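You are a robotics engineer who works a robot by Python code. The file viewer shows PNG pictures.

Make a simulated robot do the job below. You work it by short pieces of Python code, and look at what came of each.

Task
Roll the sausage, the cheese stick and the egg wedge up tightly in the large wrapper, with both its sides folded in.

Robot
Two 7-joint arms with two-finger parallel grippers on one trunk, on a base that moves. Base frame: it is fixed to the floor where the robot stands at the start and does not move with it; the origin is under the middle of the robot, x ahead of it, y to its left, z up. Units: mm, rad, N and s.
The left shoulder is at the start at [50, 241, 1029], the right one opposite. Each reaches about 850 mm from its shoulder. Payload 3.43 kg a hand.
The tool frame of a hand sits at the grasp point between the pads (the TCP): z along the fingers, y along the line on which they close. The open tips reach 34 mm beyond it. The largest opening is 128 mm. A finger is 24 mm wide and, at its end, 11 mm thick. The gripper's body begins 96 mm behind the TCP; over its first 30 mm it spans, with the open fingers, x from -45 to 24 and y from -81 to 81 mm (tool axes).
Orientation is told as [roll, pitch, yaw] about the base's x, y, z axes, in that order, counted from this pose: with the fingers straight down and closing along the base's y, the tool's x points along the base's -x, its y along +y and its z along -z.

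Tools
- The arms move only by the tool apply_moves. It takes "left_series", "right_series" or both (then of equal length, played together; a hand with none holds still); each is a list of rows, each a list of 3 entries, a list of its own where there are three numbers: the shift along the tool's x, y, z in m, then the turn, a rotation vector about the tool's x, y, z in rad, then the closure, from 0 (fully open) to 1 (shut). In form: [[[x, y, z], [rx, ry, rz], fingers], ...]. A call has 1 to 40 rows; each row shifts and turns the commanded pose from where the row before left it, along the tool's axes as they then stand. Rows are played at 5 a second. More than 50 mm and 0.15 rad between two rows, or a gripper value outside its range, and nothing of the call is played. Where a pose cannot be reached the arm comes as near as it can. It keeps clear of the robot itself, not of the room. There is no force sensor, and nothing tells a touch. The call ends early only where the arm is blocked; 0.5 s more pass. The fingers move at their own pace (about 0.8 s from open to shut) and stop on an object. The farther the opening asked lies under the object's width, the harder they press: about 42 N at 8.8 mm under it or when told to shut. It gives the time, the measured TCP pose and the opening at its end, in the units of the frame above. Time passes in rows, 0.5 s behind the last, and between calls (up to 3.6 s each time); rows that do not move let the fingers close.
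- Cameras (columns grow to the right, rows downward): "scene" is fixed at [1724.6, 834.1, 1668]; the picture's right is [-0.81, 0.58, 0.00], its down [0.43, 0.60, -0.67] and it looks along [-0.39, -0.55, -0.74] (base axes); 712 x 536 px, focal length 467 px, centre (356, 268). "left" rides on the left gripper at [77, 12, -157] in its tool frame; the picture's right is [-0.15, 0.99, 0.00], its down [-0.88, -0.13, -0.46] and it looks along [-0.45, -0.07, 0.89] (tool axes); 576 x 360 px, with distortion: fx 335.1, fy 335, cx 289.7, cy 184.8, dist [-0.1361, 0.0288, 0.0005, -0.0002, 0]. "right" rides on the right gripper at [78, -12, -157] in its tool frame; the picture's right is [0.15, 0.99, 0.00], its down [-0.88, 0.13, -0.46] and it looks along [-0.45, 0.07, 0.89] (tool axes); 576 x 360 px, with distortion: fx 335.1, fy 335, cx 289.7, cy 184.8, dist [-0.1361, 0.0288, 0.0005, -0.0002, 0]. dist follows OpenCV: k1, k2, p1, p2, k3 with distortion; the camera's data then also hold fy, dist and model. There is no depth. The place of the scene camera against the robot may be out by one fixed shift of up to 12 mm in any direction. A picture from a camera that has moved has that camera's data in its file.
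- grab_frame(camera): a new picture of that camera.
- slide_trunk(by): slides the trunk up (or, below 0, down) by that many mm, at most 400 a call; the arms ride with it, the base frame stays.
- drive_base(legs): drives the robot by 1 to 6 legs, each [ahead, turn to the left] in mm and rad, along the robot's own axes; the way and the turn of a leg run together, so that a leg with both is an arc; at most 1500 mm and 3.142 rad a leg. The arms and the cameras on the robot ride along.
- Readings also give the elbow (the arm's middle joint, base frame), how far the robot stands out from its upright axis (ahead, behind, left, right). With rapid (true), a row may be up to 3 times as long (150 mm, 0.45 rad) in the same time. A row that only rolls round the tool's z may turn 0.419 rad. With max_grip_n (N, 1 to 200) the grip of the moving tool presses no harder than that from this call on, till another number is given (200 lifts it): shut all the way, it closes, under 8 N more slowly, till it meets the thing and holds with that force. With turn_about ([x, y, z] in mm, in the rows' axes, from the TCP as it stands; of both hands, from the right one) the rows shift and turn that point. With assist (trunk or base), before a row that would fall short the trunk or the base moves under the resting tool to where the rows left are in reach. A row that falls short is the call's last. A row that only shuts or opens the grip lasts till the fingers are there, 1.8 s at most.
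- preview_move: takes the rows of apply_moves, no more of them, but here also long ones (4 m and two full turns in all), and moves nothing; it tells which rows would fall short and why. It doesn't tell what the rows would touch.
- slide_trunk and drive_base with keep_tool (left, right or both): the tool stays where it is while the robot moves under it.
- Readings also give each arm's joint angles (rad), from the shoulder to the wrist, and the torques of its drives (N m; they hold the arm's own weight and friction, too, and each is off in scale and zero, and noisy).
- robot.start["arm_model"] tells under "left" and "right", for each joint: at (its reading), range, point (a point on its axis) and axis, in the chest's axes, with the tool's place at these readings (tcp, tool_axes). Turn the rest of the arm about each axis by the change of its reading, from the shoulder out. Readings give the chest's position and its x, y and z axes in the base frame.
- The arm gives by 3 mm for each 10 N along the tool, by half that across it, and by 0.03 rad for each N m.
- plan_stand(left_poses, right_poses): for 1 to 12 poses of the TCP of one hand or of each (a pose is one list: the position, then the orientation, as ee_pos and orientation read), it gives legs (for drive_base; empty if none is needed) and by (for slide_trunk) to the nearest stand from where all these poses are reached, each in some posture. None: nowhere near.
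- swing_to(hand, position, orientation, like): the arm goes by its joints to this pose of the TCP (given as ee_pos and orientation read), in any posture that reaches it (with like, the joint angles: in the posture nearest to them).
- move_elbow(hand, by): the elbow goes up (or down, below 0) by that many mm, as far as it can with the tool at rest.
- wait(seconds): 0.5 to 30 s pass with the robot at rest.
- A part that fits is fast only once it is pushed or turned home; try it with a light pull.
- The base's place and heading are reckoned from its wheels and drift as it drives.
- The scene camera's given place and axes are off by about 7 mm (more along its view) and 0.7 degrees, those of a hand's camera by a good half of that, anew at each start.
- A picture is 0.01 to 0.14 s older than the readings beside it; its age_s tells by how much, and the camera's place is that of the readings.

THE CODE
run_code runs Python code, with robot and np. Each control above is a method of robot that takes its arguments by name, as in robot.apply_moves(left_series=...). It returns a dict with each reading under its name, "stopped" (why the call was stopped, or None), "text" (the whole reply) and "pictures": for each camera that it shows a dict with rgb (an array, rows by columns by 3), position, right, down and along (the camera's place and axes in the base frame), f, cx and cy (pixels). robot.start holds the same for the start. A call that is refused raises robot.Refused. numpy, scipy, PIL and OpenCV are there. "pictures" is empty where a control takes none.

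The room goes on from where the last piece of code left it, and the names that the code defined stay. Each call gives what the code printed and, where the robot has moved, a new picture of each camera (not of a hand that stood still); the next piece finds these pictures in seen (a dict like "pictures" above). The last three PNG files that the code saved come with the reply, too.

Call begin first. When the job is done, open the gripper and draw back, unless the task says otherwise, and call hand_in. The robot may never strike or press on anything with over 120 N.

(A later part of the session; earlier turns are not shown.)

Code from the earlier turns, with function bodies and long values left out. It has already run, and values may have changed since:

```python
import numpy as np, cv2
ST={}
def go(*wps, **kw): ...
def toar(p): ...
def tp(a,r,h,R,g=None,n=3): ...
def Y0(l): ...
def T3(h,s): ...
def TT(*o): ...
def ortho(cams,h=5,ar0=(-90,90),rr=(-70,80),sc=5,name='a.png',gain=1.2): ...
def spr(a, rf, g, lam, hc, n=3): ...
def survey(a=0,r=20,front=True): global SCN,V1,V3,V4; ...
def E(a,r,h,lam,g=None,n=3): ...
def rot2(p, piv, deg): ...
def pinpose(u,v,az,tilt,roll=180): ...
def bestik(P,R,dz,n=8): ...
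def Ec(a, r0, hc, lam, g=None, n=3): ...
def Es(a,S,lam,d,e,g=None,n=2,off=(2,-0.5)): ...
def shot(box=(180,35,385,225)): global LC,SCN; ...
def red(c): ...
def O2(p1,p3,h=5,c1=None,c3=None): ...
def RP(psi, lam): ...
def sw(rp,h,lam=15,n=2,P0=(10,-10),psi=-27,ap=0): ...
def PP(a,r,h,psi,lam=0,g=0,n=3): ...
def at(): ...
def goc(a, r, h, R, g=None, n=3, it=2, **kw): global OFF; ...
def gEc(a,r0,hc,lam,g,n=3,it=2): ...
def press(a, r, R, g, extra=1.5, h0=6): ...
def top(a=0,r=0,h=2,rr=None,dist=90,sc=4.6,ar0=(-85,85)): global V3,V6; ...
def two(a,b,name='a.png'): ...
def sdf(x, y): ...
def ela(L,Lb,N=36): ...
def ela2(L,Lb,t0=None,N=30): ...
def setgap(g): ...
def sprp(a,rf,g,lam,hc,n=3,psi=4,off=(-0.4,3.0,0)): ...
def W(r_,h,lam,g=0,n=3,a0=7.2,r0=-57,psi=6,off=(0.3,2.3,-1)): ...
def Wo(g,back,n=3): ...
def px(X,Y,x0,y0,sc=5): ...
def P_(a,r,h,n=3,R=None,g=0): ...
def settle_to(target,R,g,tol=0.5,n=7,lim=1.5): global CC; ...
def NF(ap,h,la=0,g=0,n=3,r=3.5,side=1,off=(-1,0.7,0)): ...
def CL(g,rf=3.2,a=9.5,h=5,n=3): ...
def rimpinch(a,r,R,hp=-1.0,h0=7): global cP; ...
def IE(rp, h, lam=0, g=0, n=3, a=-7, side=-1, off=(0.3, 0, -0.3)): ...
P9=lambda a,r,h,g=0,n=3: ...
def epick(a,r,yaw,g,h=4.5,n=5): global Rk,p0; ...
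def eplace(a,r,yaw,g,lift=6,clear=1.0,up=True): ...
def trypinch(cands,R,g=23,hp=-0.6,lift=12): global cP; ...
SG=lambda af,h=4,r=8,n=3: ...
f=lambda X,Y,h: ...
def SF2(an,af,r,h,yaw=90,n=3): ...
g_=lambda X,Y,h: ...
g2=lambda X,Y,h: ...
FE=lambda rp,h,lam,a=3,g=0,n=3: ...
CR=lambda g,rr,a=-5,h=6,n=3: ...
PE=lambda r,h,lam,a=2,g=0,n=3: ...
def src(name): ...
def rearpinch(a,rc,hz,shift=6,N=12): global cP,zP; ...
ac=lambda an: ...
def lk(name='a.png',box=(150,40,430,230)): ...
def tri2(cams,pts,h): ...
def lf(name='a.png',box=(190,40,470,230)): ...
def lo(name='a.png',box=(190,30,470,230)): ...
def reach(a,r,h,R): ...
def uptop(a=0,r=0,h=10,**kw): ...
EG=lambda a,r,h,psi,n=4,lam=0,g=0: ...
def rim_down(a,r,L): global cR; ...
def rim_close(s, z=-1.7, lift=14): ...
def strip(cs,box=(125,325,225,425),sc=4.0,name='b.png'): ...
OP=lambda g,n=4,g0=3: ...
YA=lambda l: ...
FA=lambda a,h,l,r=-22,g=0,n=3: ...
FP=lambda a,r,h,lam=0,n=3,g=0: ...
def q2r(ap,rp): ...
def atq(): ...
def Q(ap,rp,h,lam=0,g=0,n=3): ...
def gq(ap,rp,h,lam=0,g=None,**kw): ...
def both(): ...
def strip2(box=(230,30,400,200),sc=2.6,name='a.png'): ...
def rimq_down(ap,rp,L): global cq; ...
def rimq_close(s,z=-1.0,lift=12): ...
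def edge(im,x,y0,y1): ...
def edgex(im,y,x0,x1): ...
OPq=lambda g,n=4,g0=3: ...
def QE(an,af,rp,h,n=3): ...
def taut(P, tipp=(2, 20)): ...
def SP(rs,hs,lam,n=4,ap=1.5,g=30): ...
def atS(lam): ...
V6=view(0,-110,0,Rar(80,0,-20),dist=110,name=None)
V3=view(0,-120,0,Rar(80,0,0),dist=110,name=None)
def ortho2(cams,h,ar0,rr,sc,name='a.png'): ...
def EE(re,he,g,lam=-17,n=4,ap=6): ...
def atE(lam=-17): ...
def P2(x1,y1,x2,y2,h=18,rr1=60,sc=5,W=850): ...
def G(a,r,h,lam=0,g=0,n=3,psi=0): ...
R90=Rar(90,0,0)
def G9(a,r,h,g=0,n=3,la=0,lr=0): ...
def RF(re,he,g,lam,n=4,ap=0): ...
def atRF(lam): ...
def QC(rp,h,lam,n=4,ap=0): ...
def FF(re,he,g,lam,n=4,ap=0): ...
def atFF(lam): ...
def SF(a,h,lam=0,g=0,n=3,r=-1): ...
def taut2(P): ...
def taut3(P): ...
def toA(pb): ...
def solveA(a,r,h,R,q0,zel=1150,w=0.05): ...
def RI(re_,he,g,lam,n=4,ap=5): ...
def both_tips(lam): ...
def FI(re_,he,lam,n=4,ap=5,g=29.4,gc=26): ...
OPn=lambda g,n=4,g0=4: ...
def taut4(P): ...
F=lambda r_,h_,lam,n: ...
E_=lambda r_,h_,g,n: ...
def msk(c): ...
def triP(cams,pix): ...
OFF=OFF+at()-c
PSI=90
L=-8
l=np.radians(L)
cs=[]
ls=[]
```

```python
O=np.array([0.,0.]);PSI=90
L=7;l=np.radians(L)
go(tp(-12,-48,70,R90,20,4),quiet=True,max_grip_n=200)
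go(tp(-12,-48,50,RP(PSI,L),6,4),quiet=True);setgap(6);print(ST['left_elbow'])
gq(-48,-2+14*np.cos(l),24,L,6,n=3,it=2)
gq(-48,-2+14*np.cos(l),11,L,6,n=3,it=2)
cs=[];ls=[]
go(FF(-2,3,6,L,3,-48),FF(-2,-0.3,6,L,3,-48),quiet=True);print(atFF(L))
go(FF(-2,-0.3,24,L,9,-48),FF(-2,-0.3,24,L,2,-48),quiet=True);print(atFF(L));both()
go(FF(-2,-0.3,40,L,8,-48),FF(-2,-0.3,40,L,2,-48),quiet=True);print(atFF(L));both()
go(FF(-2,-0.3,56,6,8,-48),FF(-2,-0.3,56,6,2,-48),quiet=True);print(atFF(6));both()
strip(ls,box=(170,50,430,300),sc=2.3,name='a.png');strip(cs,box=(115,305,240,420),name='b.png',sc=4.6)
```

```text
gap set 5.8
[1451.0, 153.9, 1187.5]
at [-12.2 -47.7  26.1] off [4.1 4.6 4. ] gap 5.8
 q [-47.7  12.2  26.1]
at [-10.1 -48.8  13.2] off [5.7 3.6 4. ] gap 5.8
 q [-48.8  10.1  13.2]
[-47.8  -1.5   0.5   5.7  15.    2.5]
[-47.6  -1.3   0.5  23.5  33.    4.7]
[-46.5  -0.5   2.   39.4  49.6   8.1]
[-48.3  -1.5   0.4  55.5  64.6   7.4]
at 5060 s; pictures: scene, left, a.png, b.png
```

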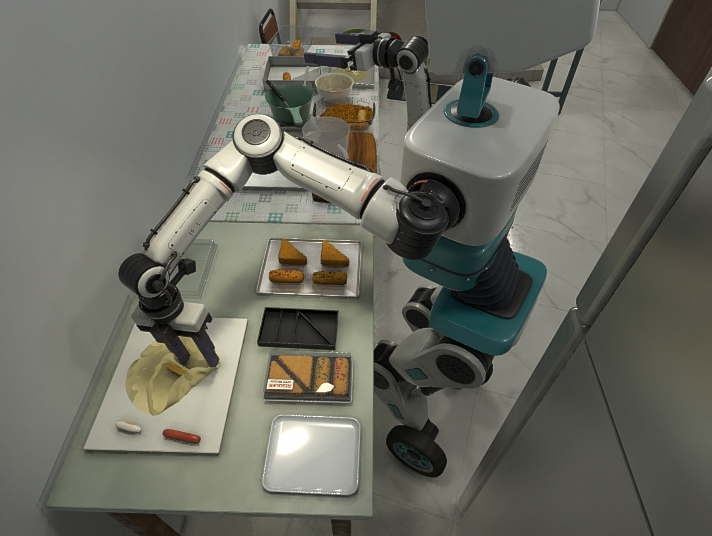

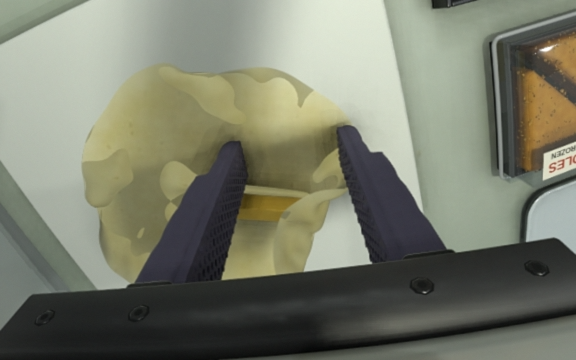

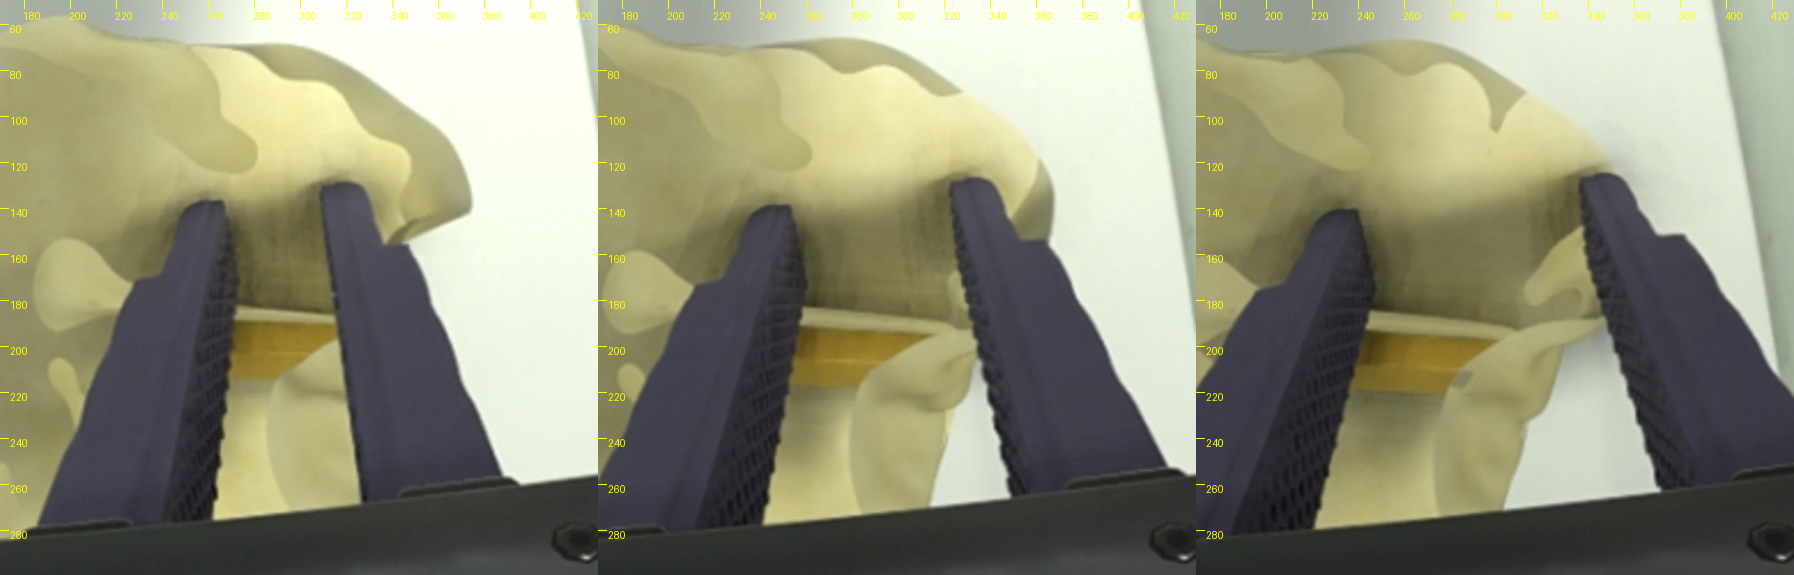

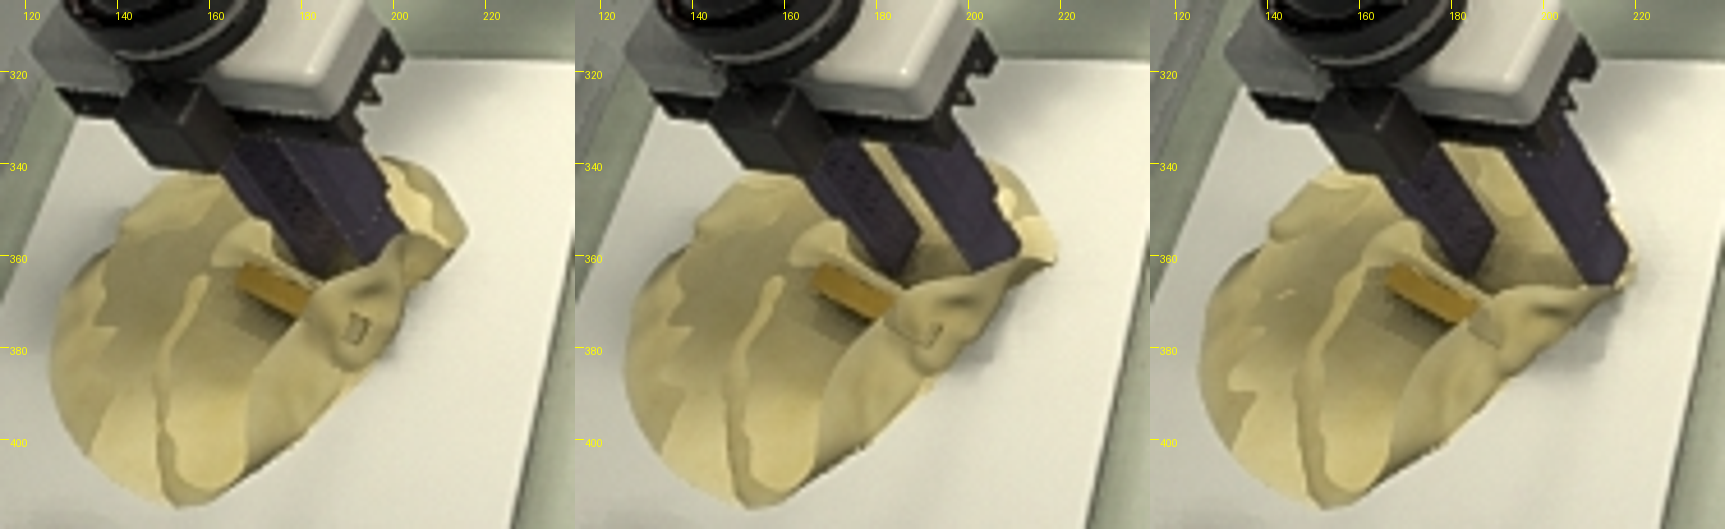

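```python
go(FF(-2,8,56,6,2,-48),FF(-2,45,56,2,4,-48),quiet=True)
uptop(5,-25,h=5,rr=(-125,125),ar0=(-95,105),sc=3.8)
```

```text
at 5066 s; pictures: scene, left, a.png
```

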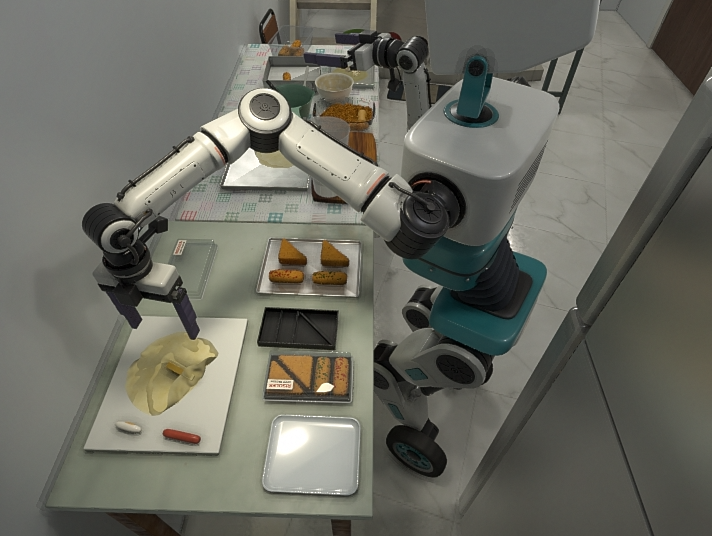

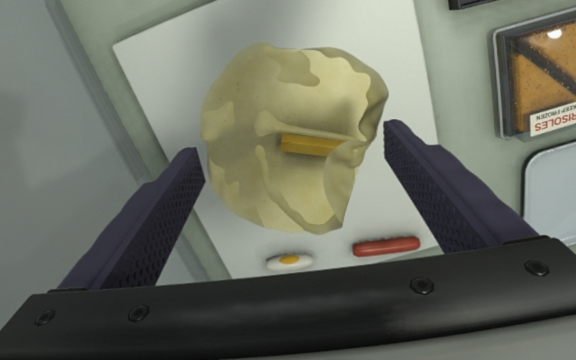

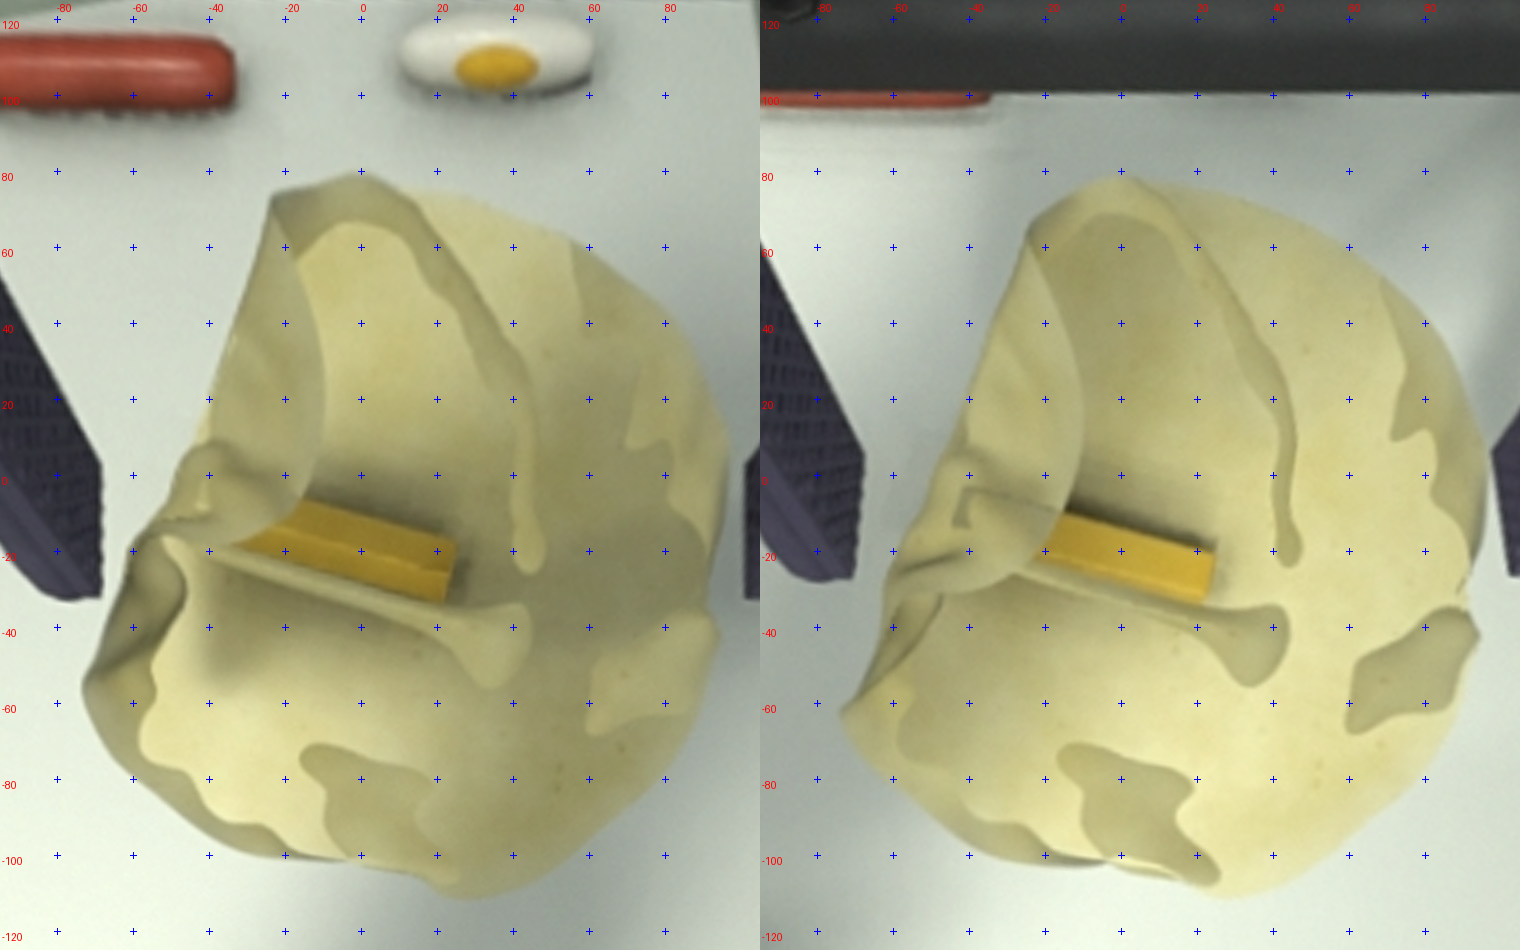

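```python
O=np.array([0.,-29.]);PSI=-12
go(tp(0,-25,75,R90,44,4),quiet=True,max_grip_n=200)
go(tp(0,-25,50,RP(PSI,0),44,7),quiet=True,astep=0.14);setgap(44);print(ST['left_elbow'])
gq(0,2,24,0,44,n=3,it=2)
gq(0,2,9,0,44,n=3,it=2)
cs=[];ls=[]
go(Q(0,2,2,0,44,3),Q(0,2,-1,0,44,3),quiet=True);print(atq());both()
go(Q(0,-1.5,-1,0,51,5),Q(0,-1.5,-1,0,51,2),quiet=True);print(atq(),ST['left_finger_gap']);both()
go(Q(0,-5,-1,0,58,5),Q(0,-5,-1,0,58,2),quiet=True);print(atq(),ST['left_finger_gap']);both()
strip(ls,box=(170,20,410,260),sc=2.5,name='a.png');strip(cs,box=(115,315,240,420),name='b.png',sc=4.6)
```

```text
gap set 44.1
[1472.8, 192.2, 1244.6]
at [ -1.3 -27.1  22.9] off [4.8 5.2 2.3] gap 44.1
 q [-1.7  1.6 22.9]
at [  0.5 -26.7  10.3] off [5.5 3.9 4. ] gap 44.1
 q [ 0.   2.4 10.3]
[0.4 3.8 0.1]
[-0.7 -1.6 -0.1] 50.4
[-0.4 -4.5  1.3] 57.5
at 5079 s; pictures: scene, left, a.png, b.png
```

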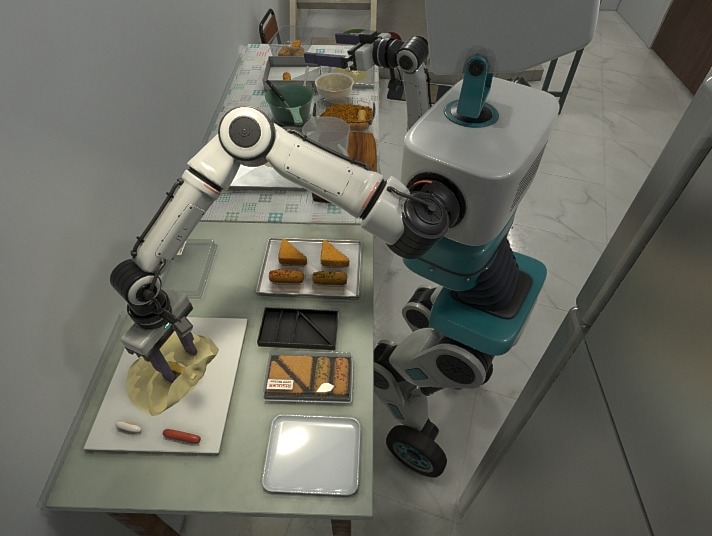

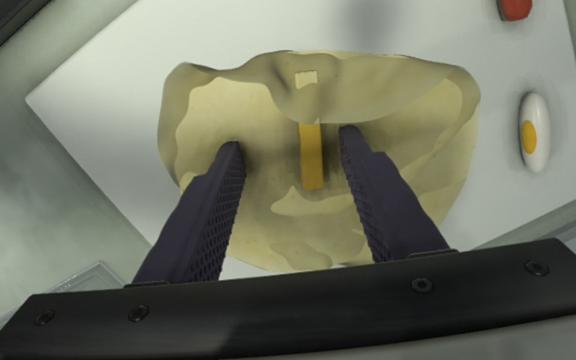

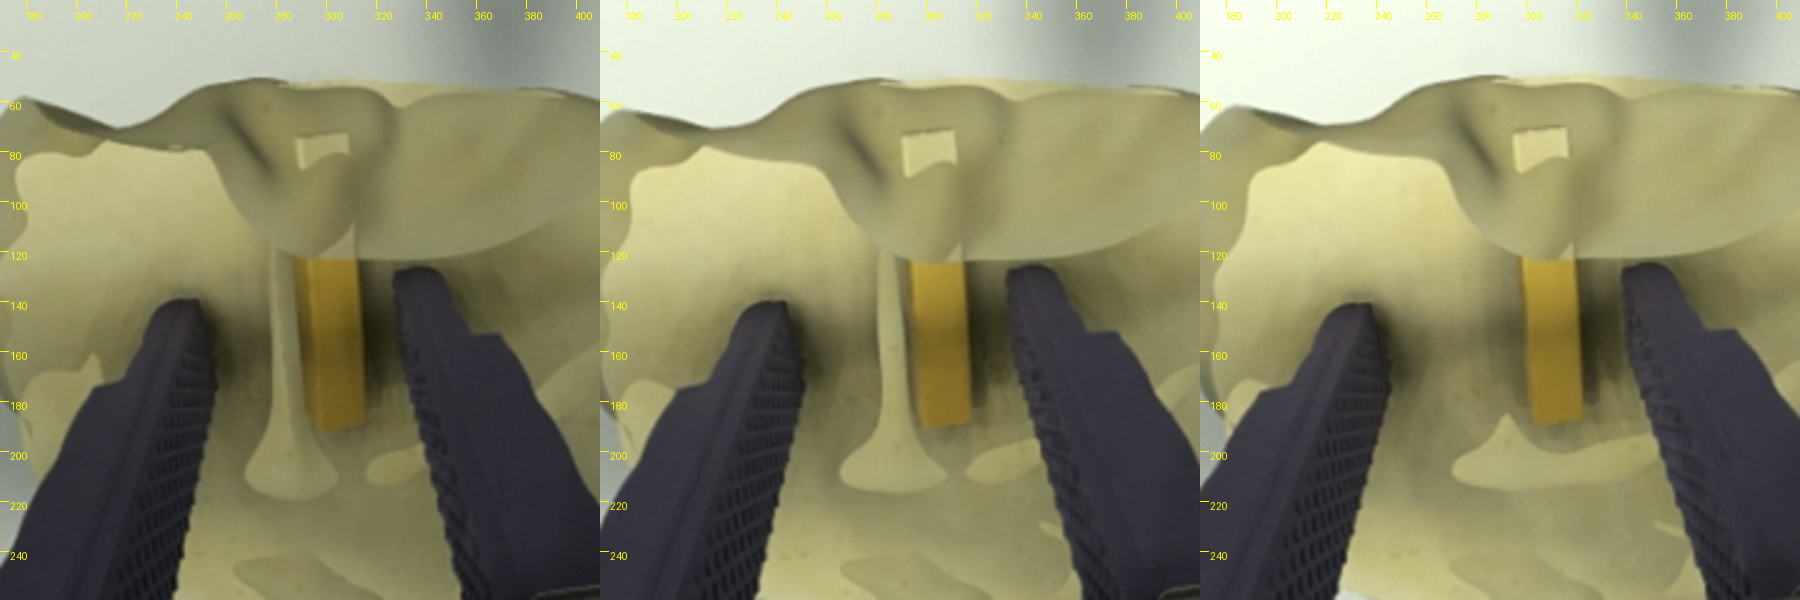

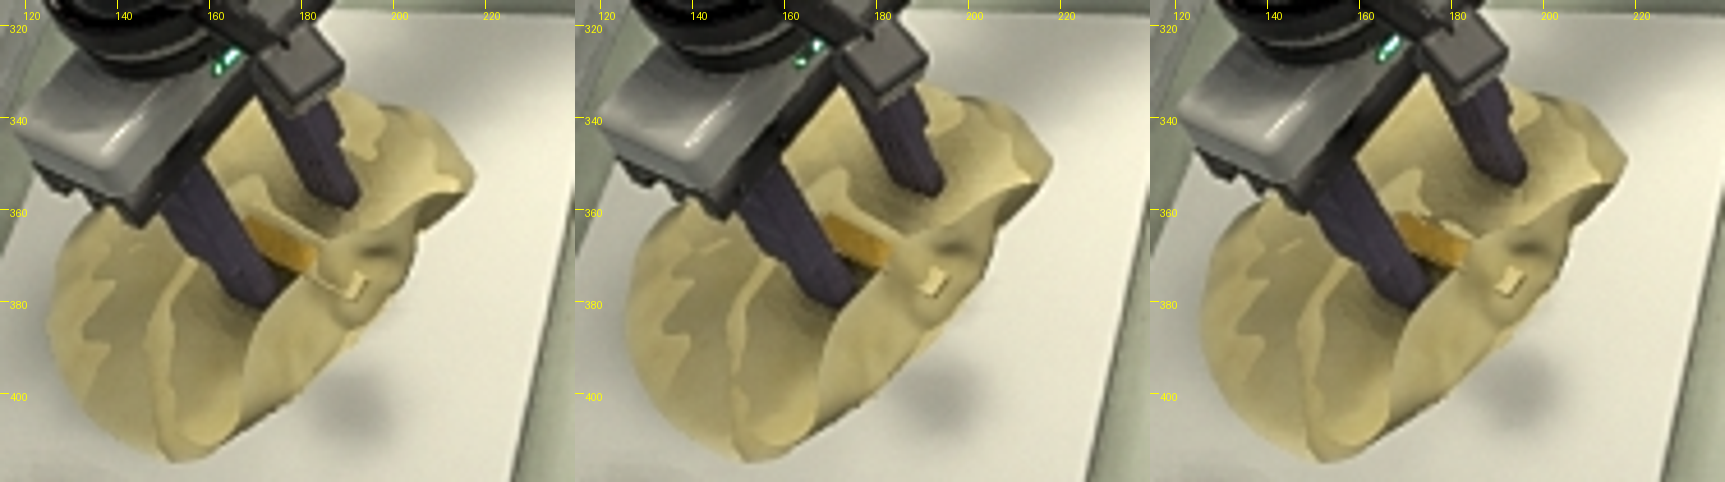

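```python
cs=[];ls=[]
go(Q(0,-8,-1.5,0,64,5),Q(0,-8,-1.5,0,64,4),quiet=True);print(atq(),ST['left_finger_gap']);both()
go(Q(0,-8,6,0,64,2),Q(0,-8,40,0,64,4),quiet=True);both()
strip(ls,box=(170,20,410,260),sc=2.5,name='b.png')
uptop(5,-28,h=5,rr=(-135,115),ar0=(-95,105),sc=3.8)
```

```text
[-1.  -7.9  0.2] 63.7
at 5090 s; pictures: scene, left, b.png, a.png
```

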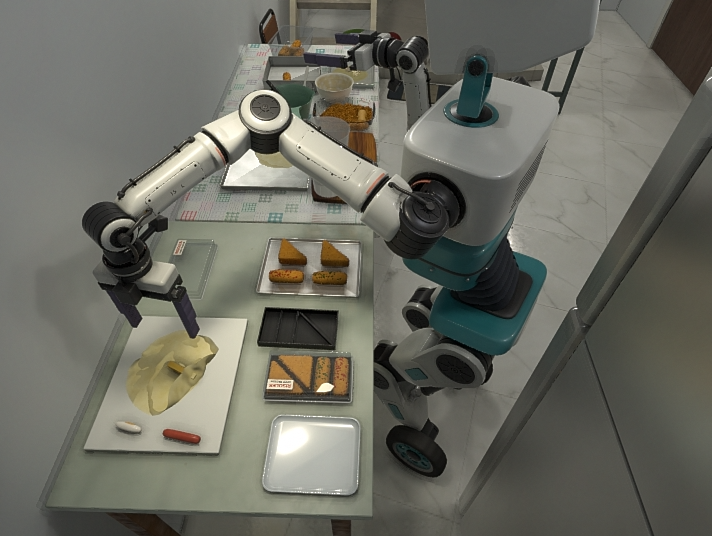

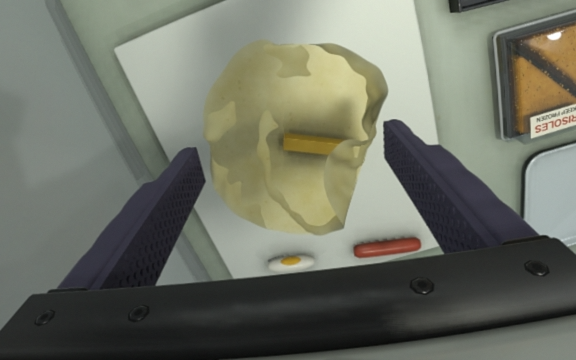

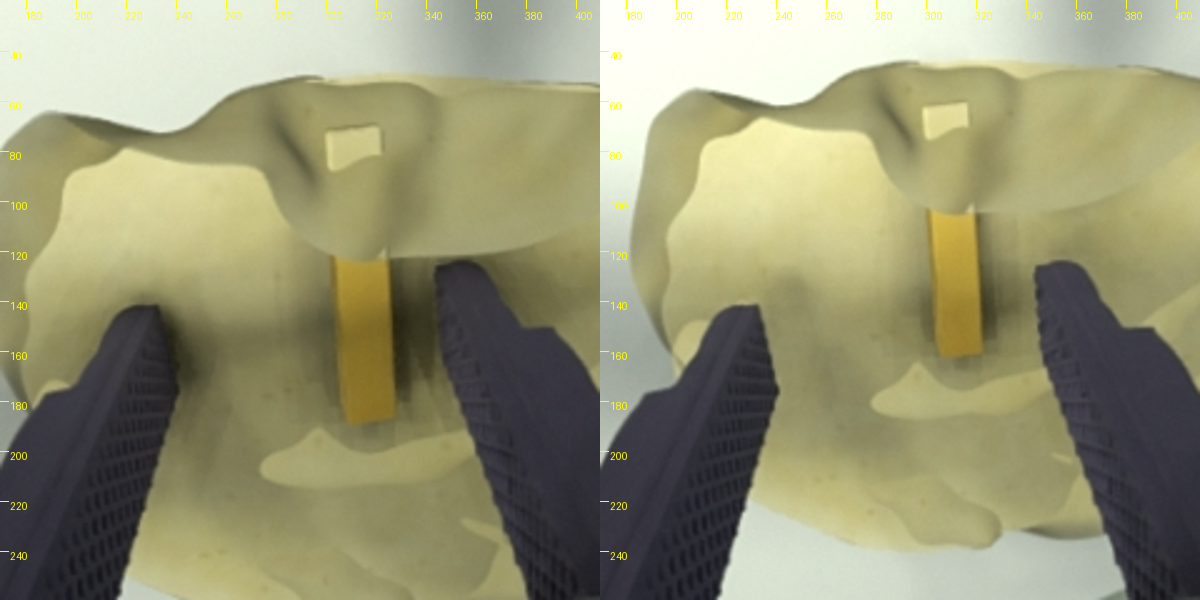

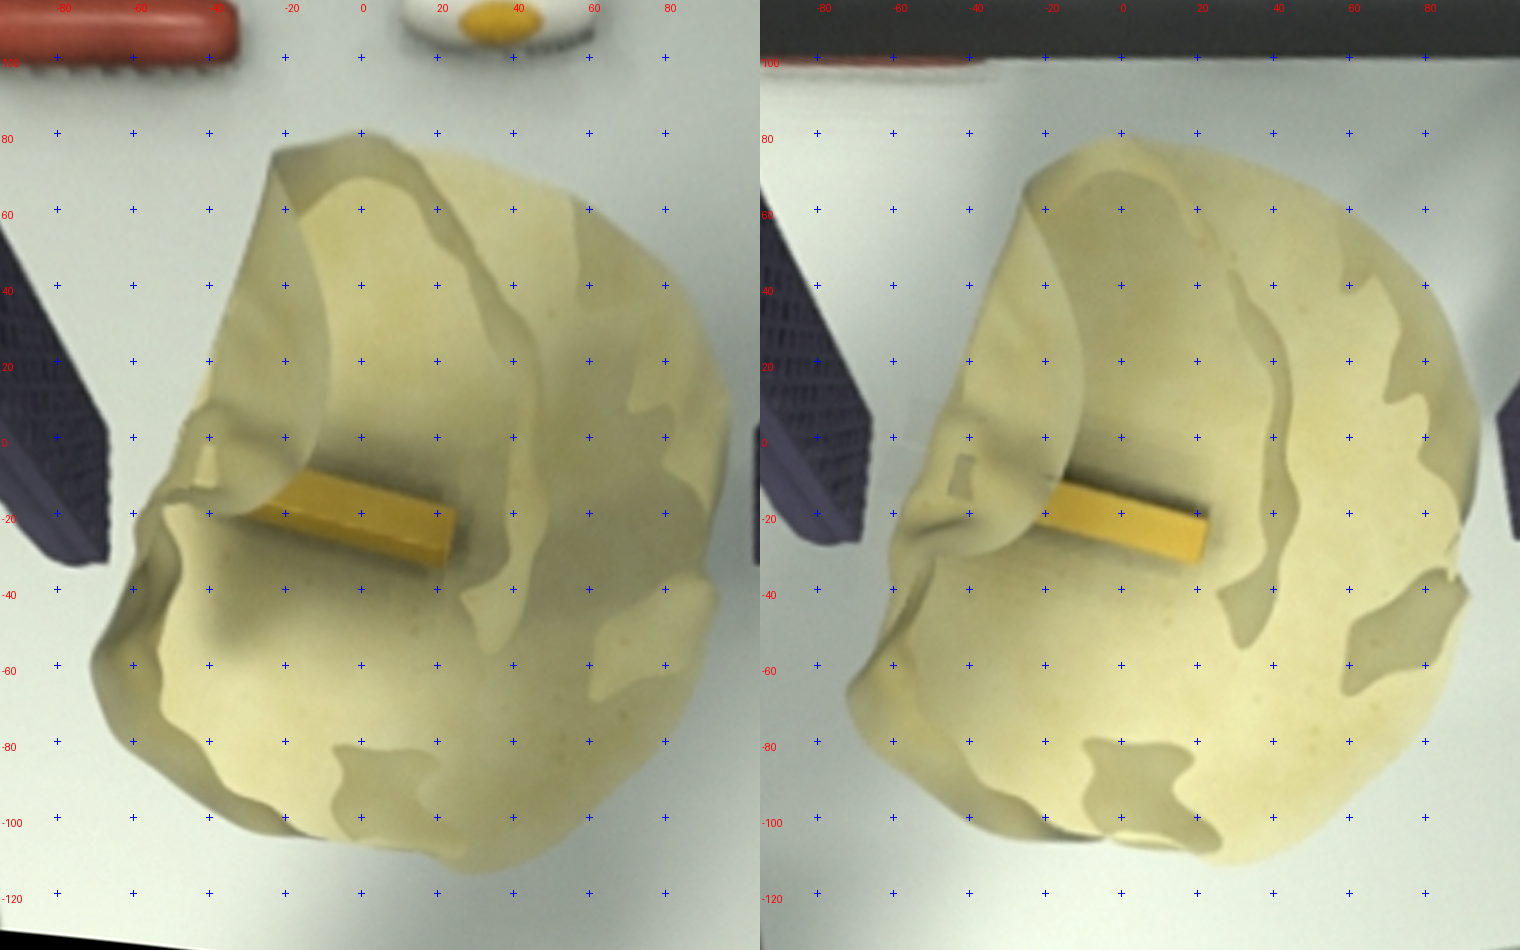

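```python
ortho([V3,V6],h=12.3,rr=(-60,20),ar0=(-70,50),sc=7,name='c.png')
O=np.array([-1.,-15.5]);PSI=-14
x=q2r(4,-4)
go(tp(x[0],x[1],75,R90,34,4),quiet=True,max_grip_n=200)
go(tp(x[0],x[1],50,RP(PSI,0),28,7),quiet=True,astep=0.14);setgap(28);print(ST['left_elbow'])
gq(4,-4.5,25,0,28,n=3,it=2)
gq(4,-4.5,13,0,28,n=3,it=2)
cs=[];ls=[]
go(Q(4,-4.5,7,0,28,3),Q(4,-4.5,4,0,28,3),quiet=True);print(atq());both()
strip(ls,box=(200,30,400,230),sc=4,name='a.png')
```

```text
gap set 28.9
[1474.8, 194.9, 1238.0]
at [  1.9 -20.8  25.3] off [5.6 4.  4.3] gap 28.9
 q [ 4.1 -4.4 25.3]
at [  1.5 -20.5  12.7] off [5.3 4.3 4. ] gap 28.9
 q [ 3.6 -4.2 12.7]
[ 4.2 -4.2  4.1]
at 5098 s; pictures: scene, left, c.png, a.png
```

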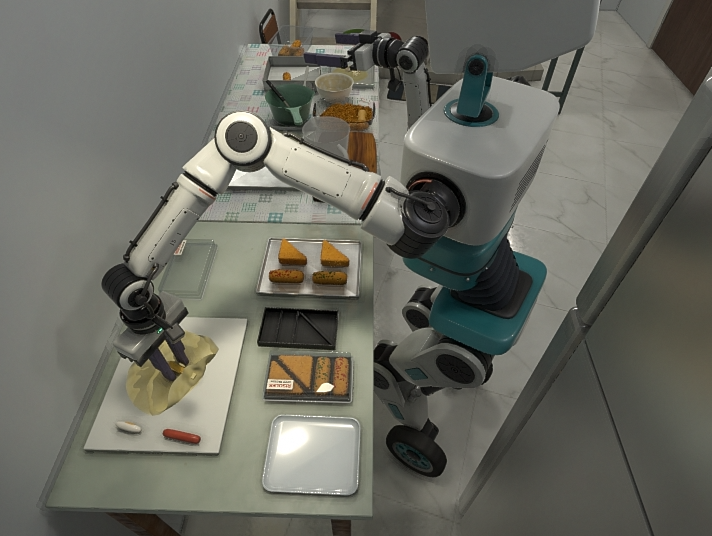

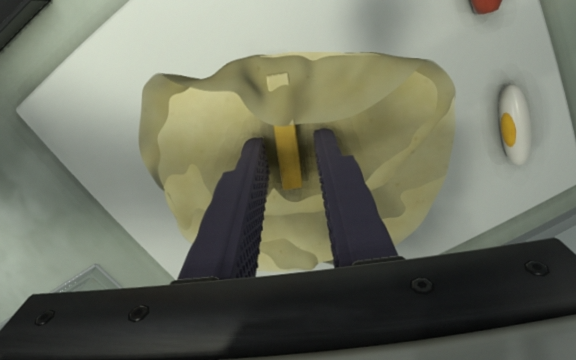

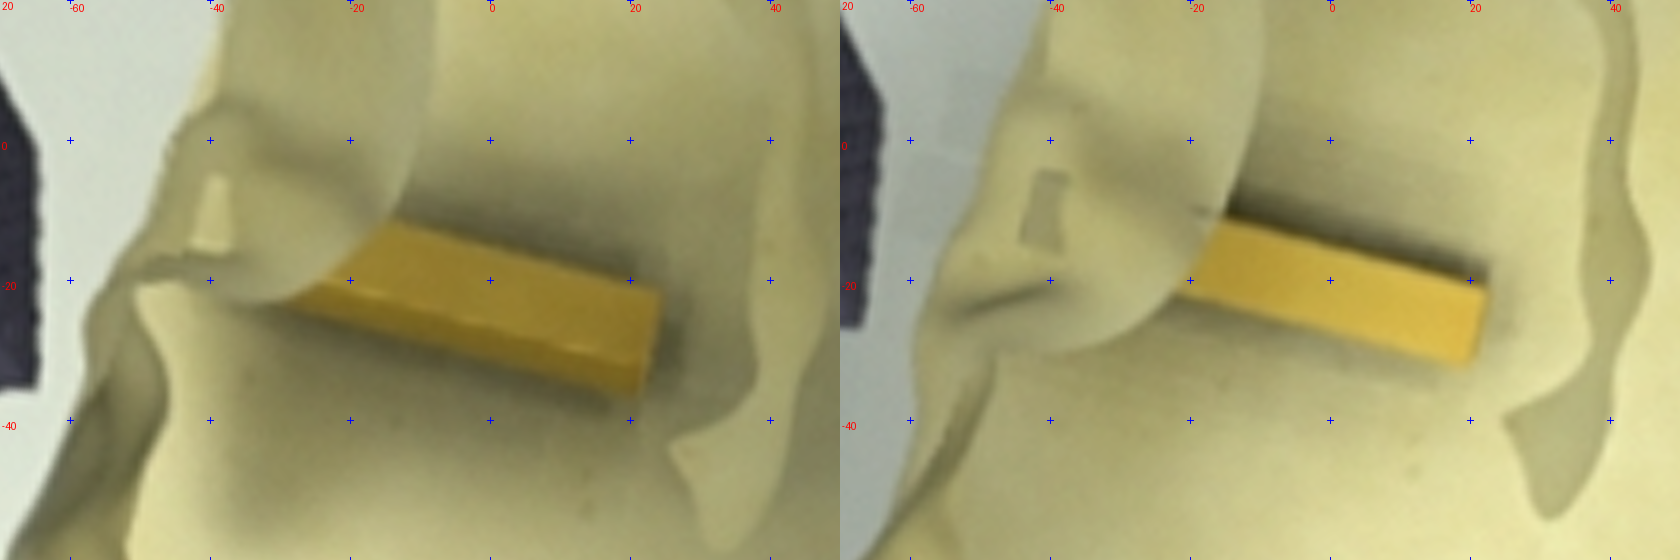

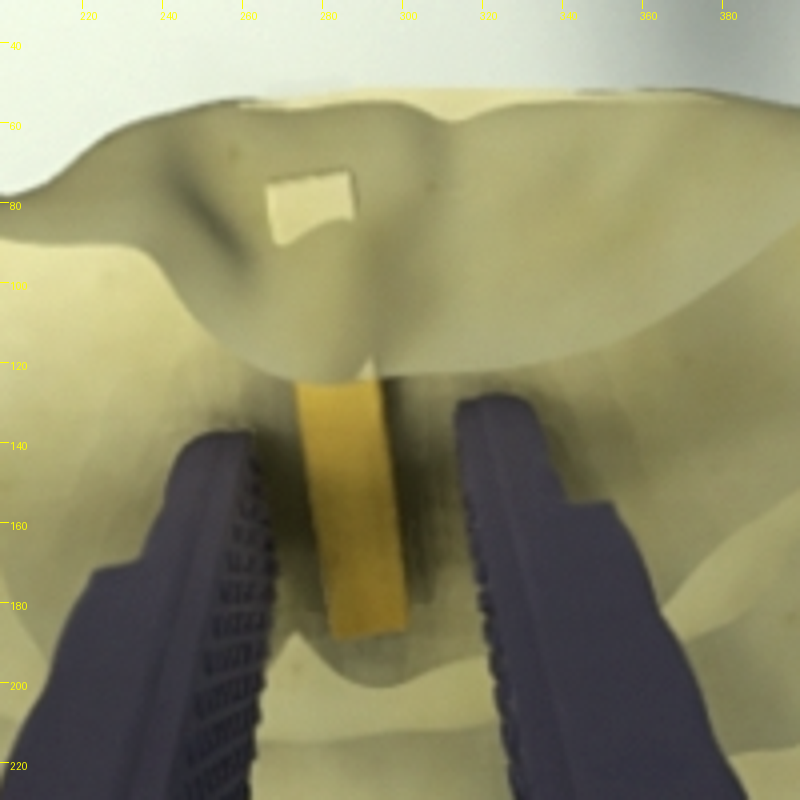

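```python
cs=[];ls=[]
go(Q(4,-5,4,0,20,3),Q(4,-5.2,4,0,13,3),quiet=True,max_grip_n=4)
go(Q(4,-5.2,4,0,5,3),Q(4,-5.2,4,0,5,4),quiet=True,max_grip_n=4);print(atq(),ST['left_finger_gap']);both()
go(Q(4,-5.2,6.5,0,5,3),quiet=True);print(atq())
PSI=-12
go(Q(12,-6,6.5,0,5,4),Q(11,-12.7,6.5,0,5,5),quiet=True);print(atq(),ST['left_finger_gap']);both()
p=atq();x=q2r(p[0],p[1])-q2r(10.3,-12.7);print(x)
OFF=OFF+np.r_[(q2r(p[0],p[1])-q2r(11,-12.7))*0.7,0]
go(Q(10.3,-12.7,4,0,5,3),quiet=True);print(atq())
go(Q(10.3,-12.7,4,0,16,3),Q(10.3,-12.7,4,0,24,4),quiet=True,max_grip_n=20);print(atq(),ST['left_finger_gap']);both()
go(Q(12,-12.7,40,0,24,4),quiet=True)
strip(ls,box=(200,30,400,230),sc=2.8,name='b.png')
uptop(5,-28,h=9,rr=(-125,115),ar0=(-95,105),sc=3.8)
```

```text
[ 5.7 -5.7  4.1] 11.4
[ 5.9 -4.9  5.5]
[ 11.7 -12.2   6. ] 11.4
[1.47 0.2 ]
[ 10.  -14.1   3.1]
[ 10.  -14.2   3.1] 21.7
at 5116 s; pictures: scene, left, b.png, a.png
```

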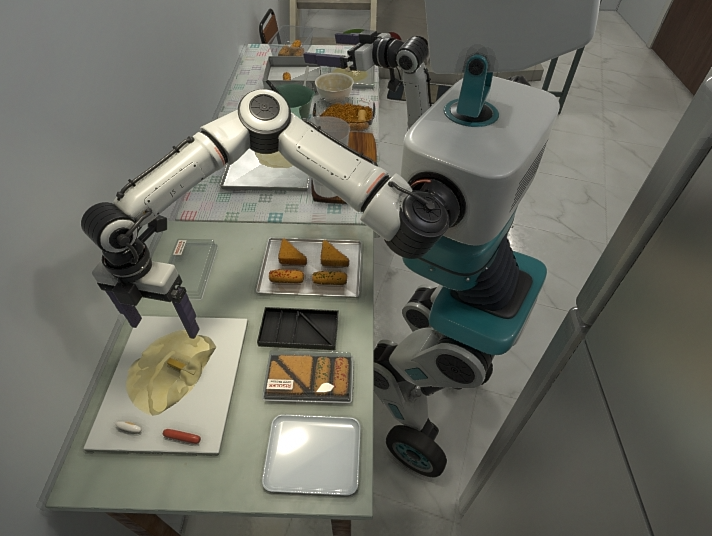

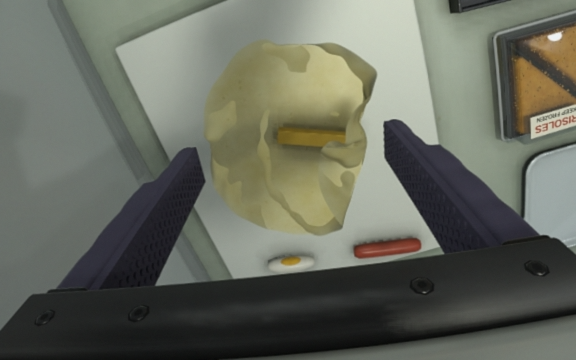

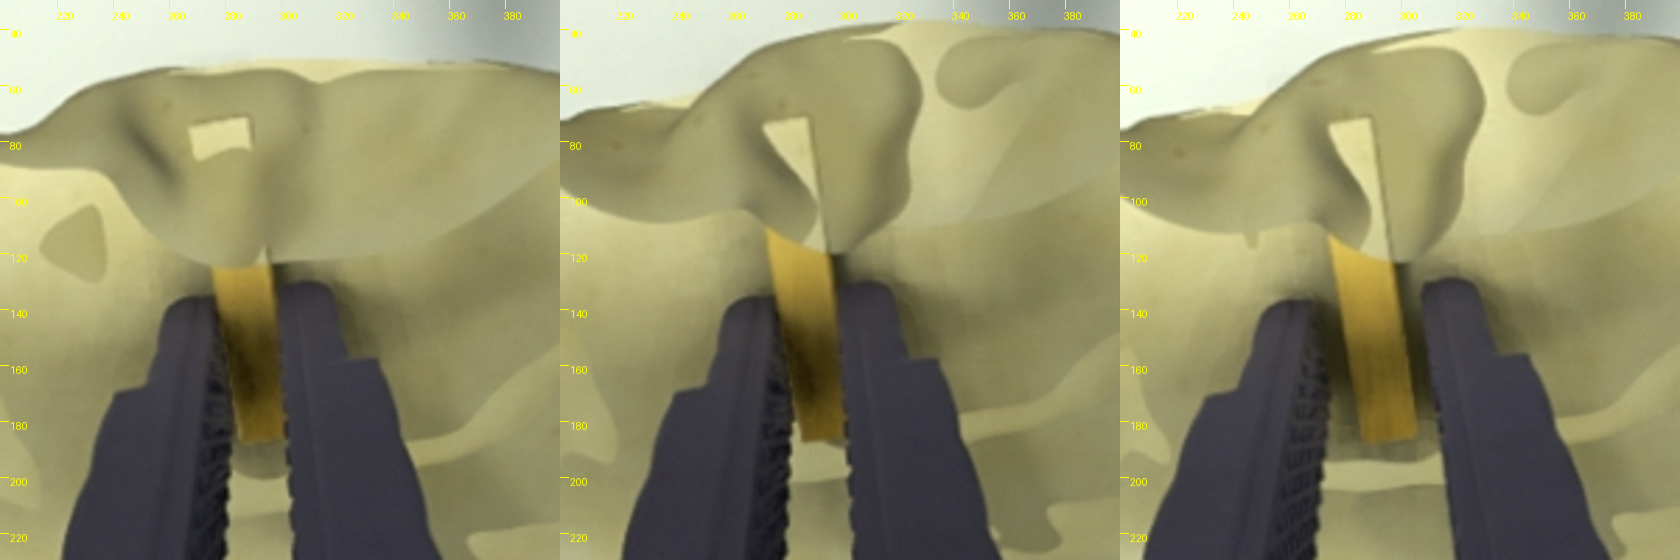

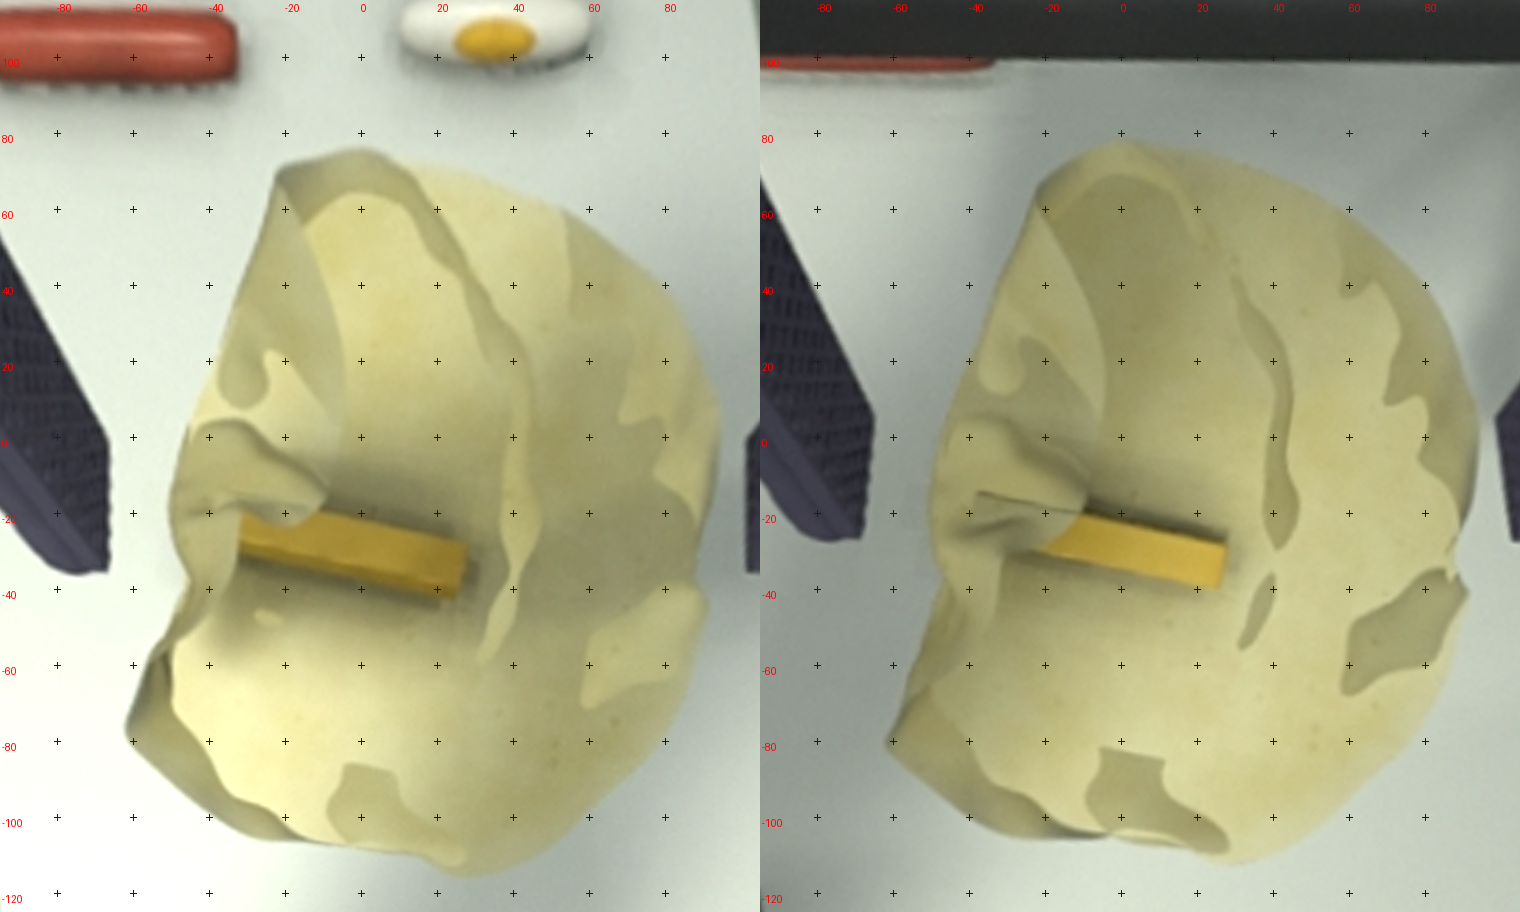

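```python
O=np.array([0.,0.]);PSI=90
go(tp(8,-20,70,R90,20,4),quiet=True,max_grip_n=200);setgap(0)
goc(8,-19,30,R90,0,n=4,it=2)
goc(8,-19,18,R90,0,n=3,it=2)
cs=[];ls=[]
go(G9(3,-19,14.3,0,3),quiet=True);print(at())
go(G9(-14,-17,14.3,0,5),quiet=True);print(at());both()
go(G9(-28,-15,16,0,4),quiet=True);print(at());both()
go(G9(-44,-13,17,0,4),quiet=True);print(at());both()
strip(ls,box=(190,40,430,260),sc=2.5,name='a.png');strip(cs,box=(130,315,240,420),name='b.png',sc=5)
```

```text
gap set 0.0
at [  8.7 -18.7  30.3] off [5.7 4.1 5.1] gap 0.0
at [ 10.  -20.2  16.8] off [5.7 3.1 3.3] gap 0.0
[  3.5 -16.7  14.6]
[-14.1 -15.1  14.3]
[-28.5 -13.3  17. ]
[-44.5  -9.9  16.8]
at 5127 s; pictures: scene, left, a.png, b.png
```

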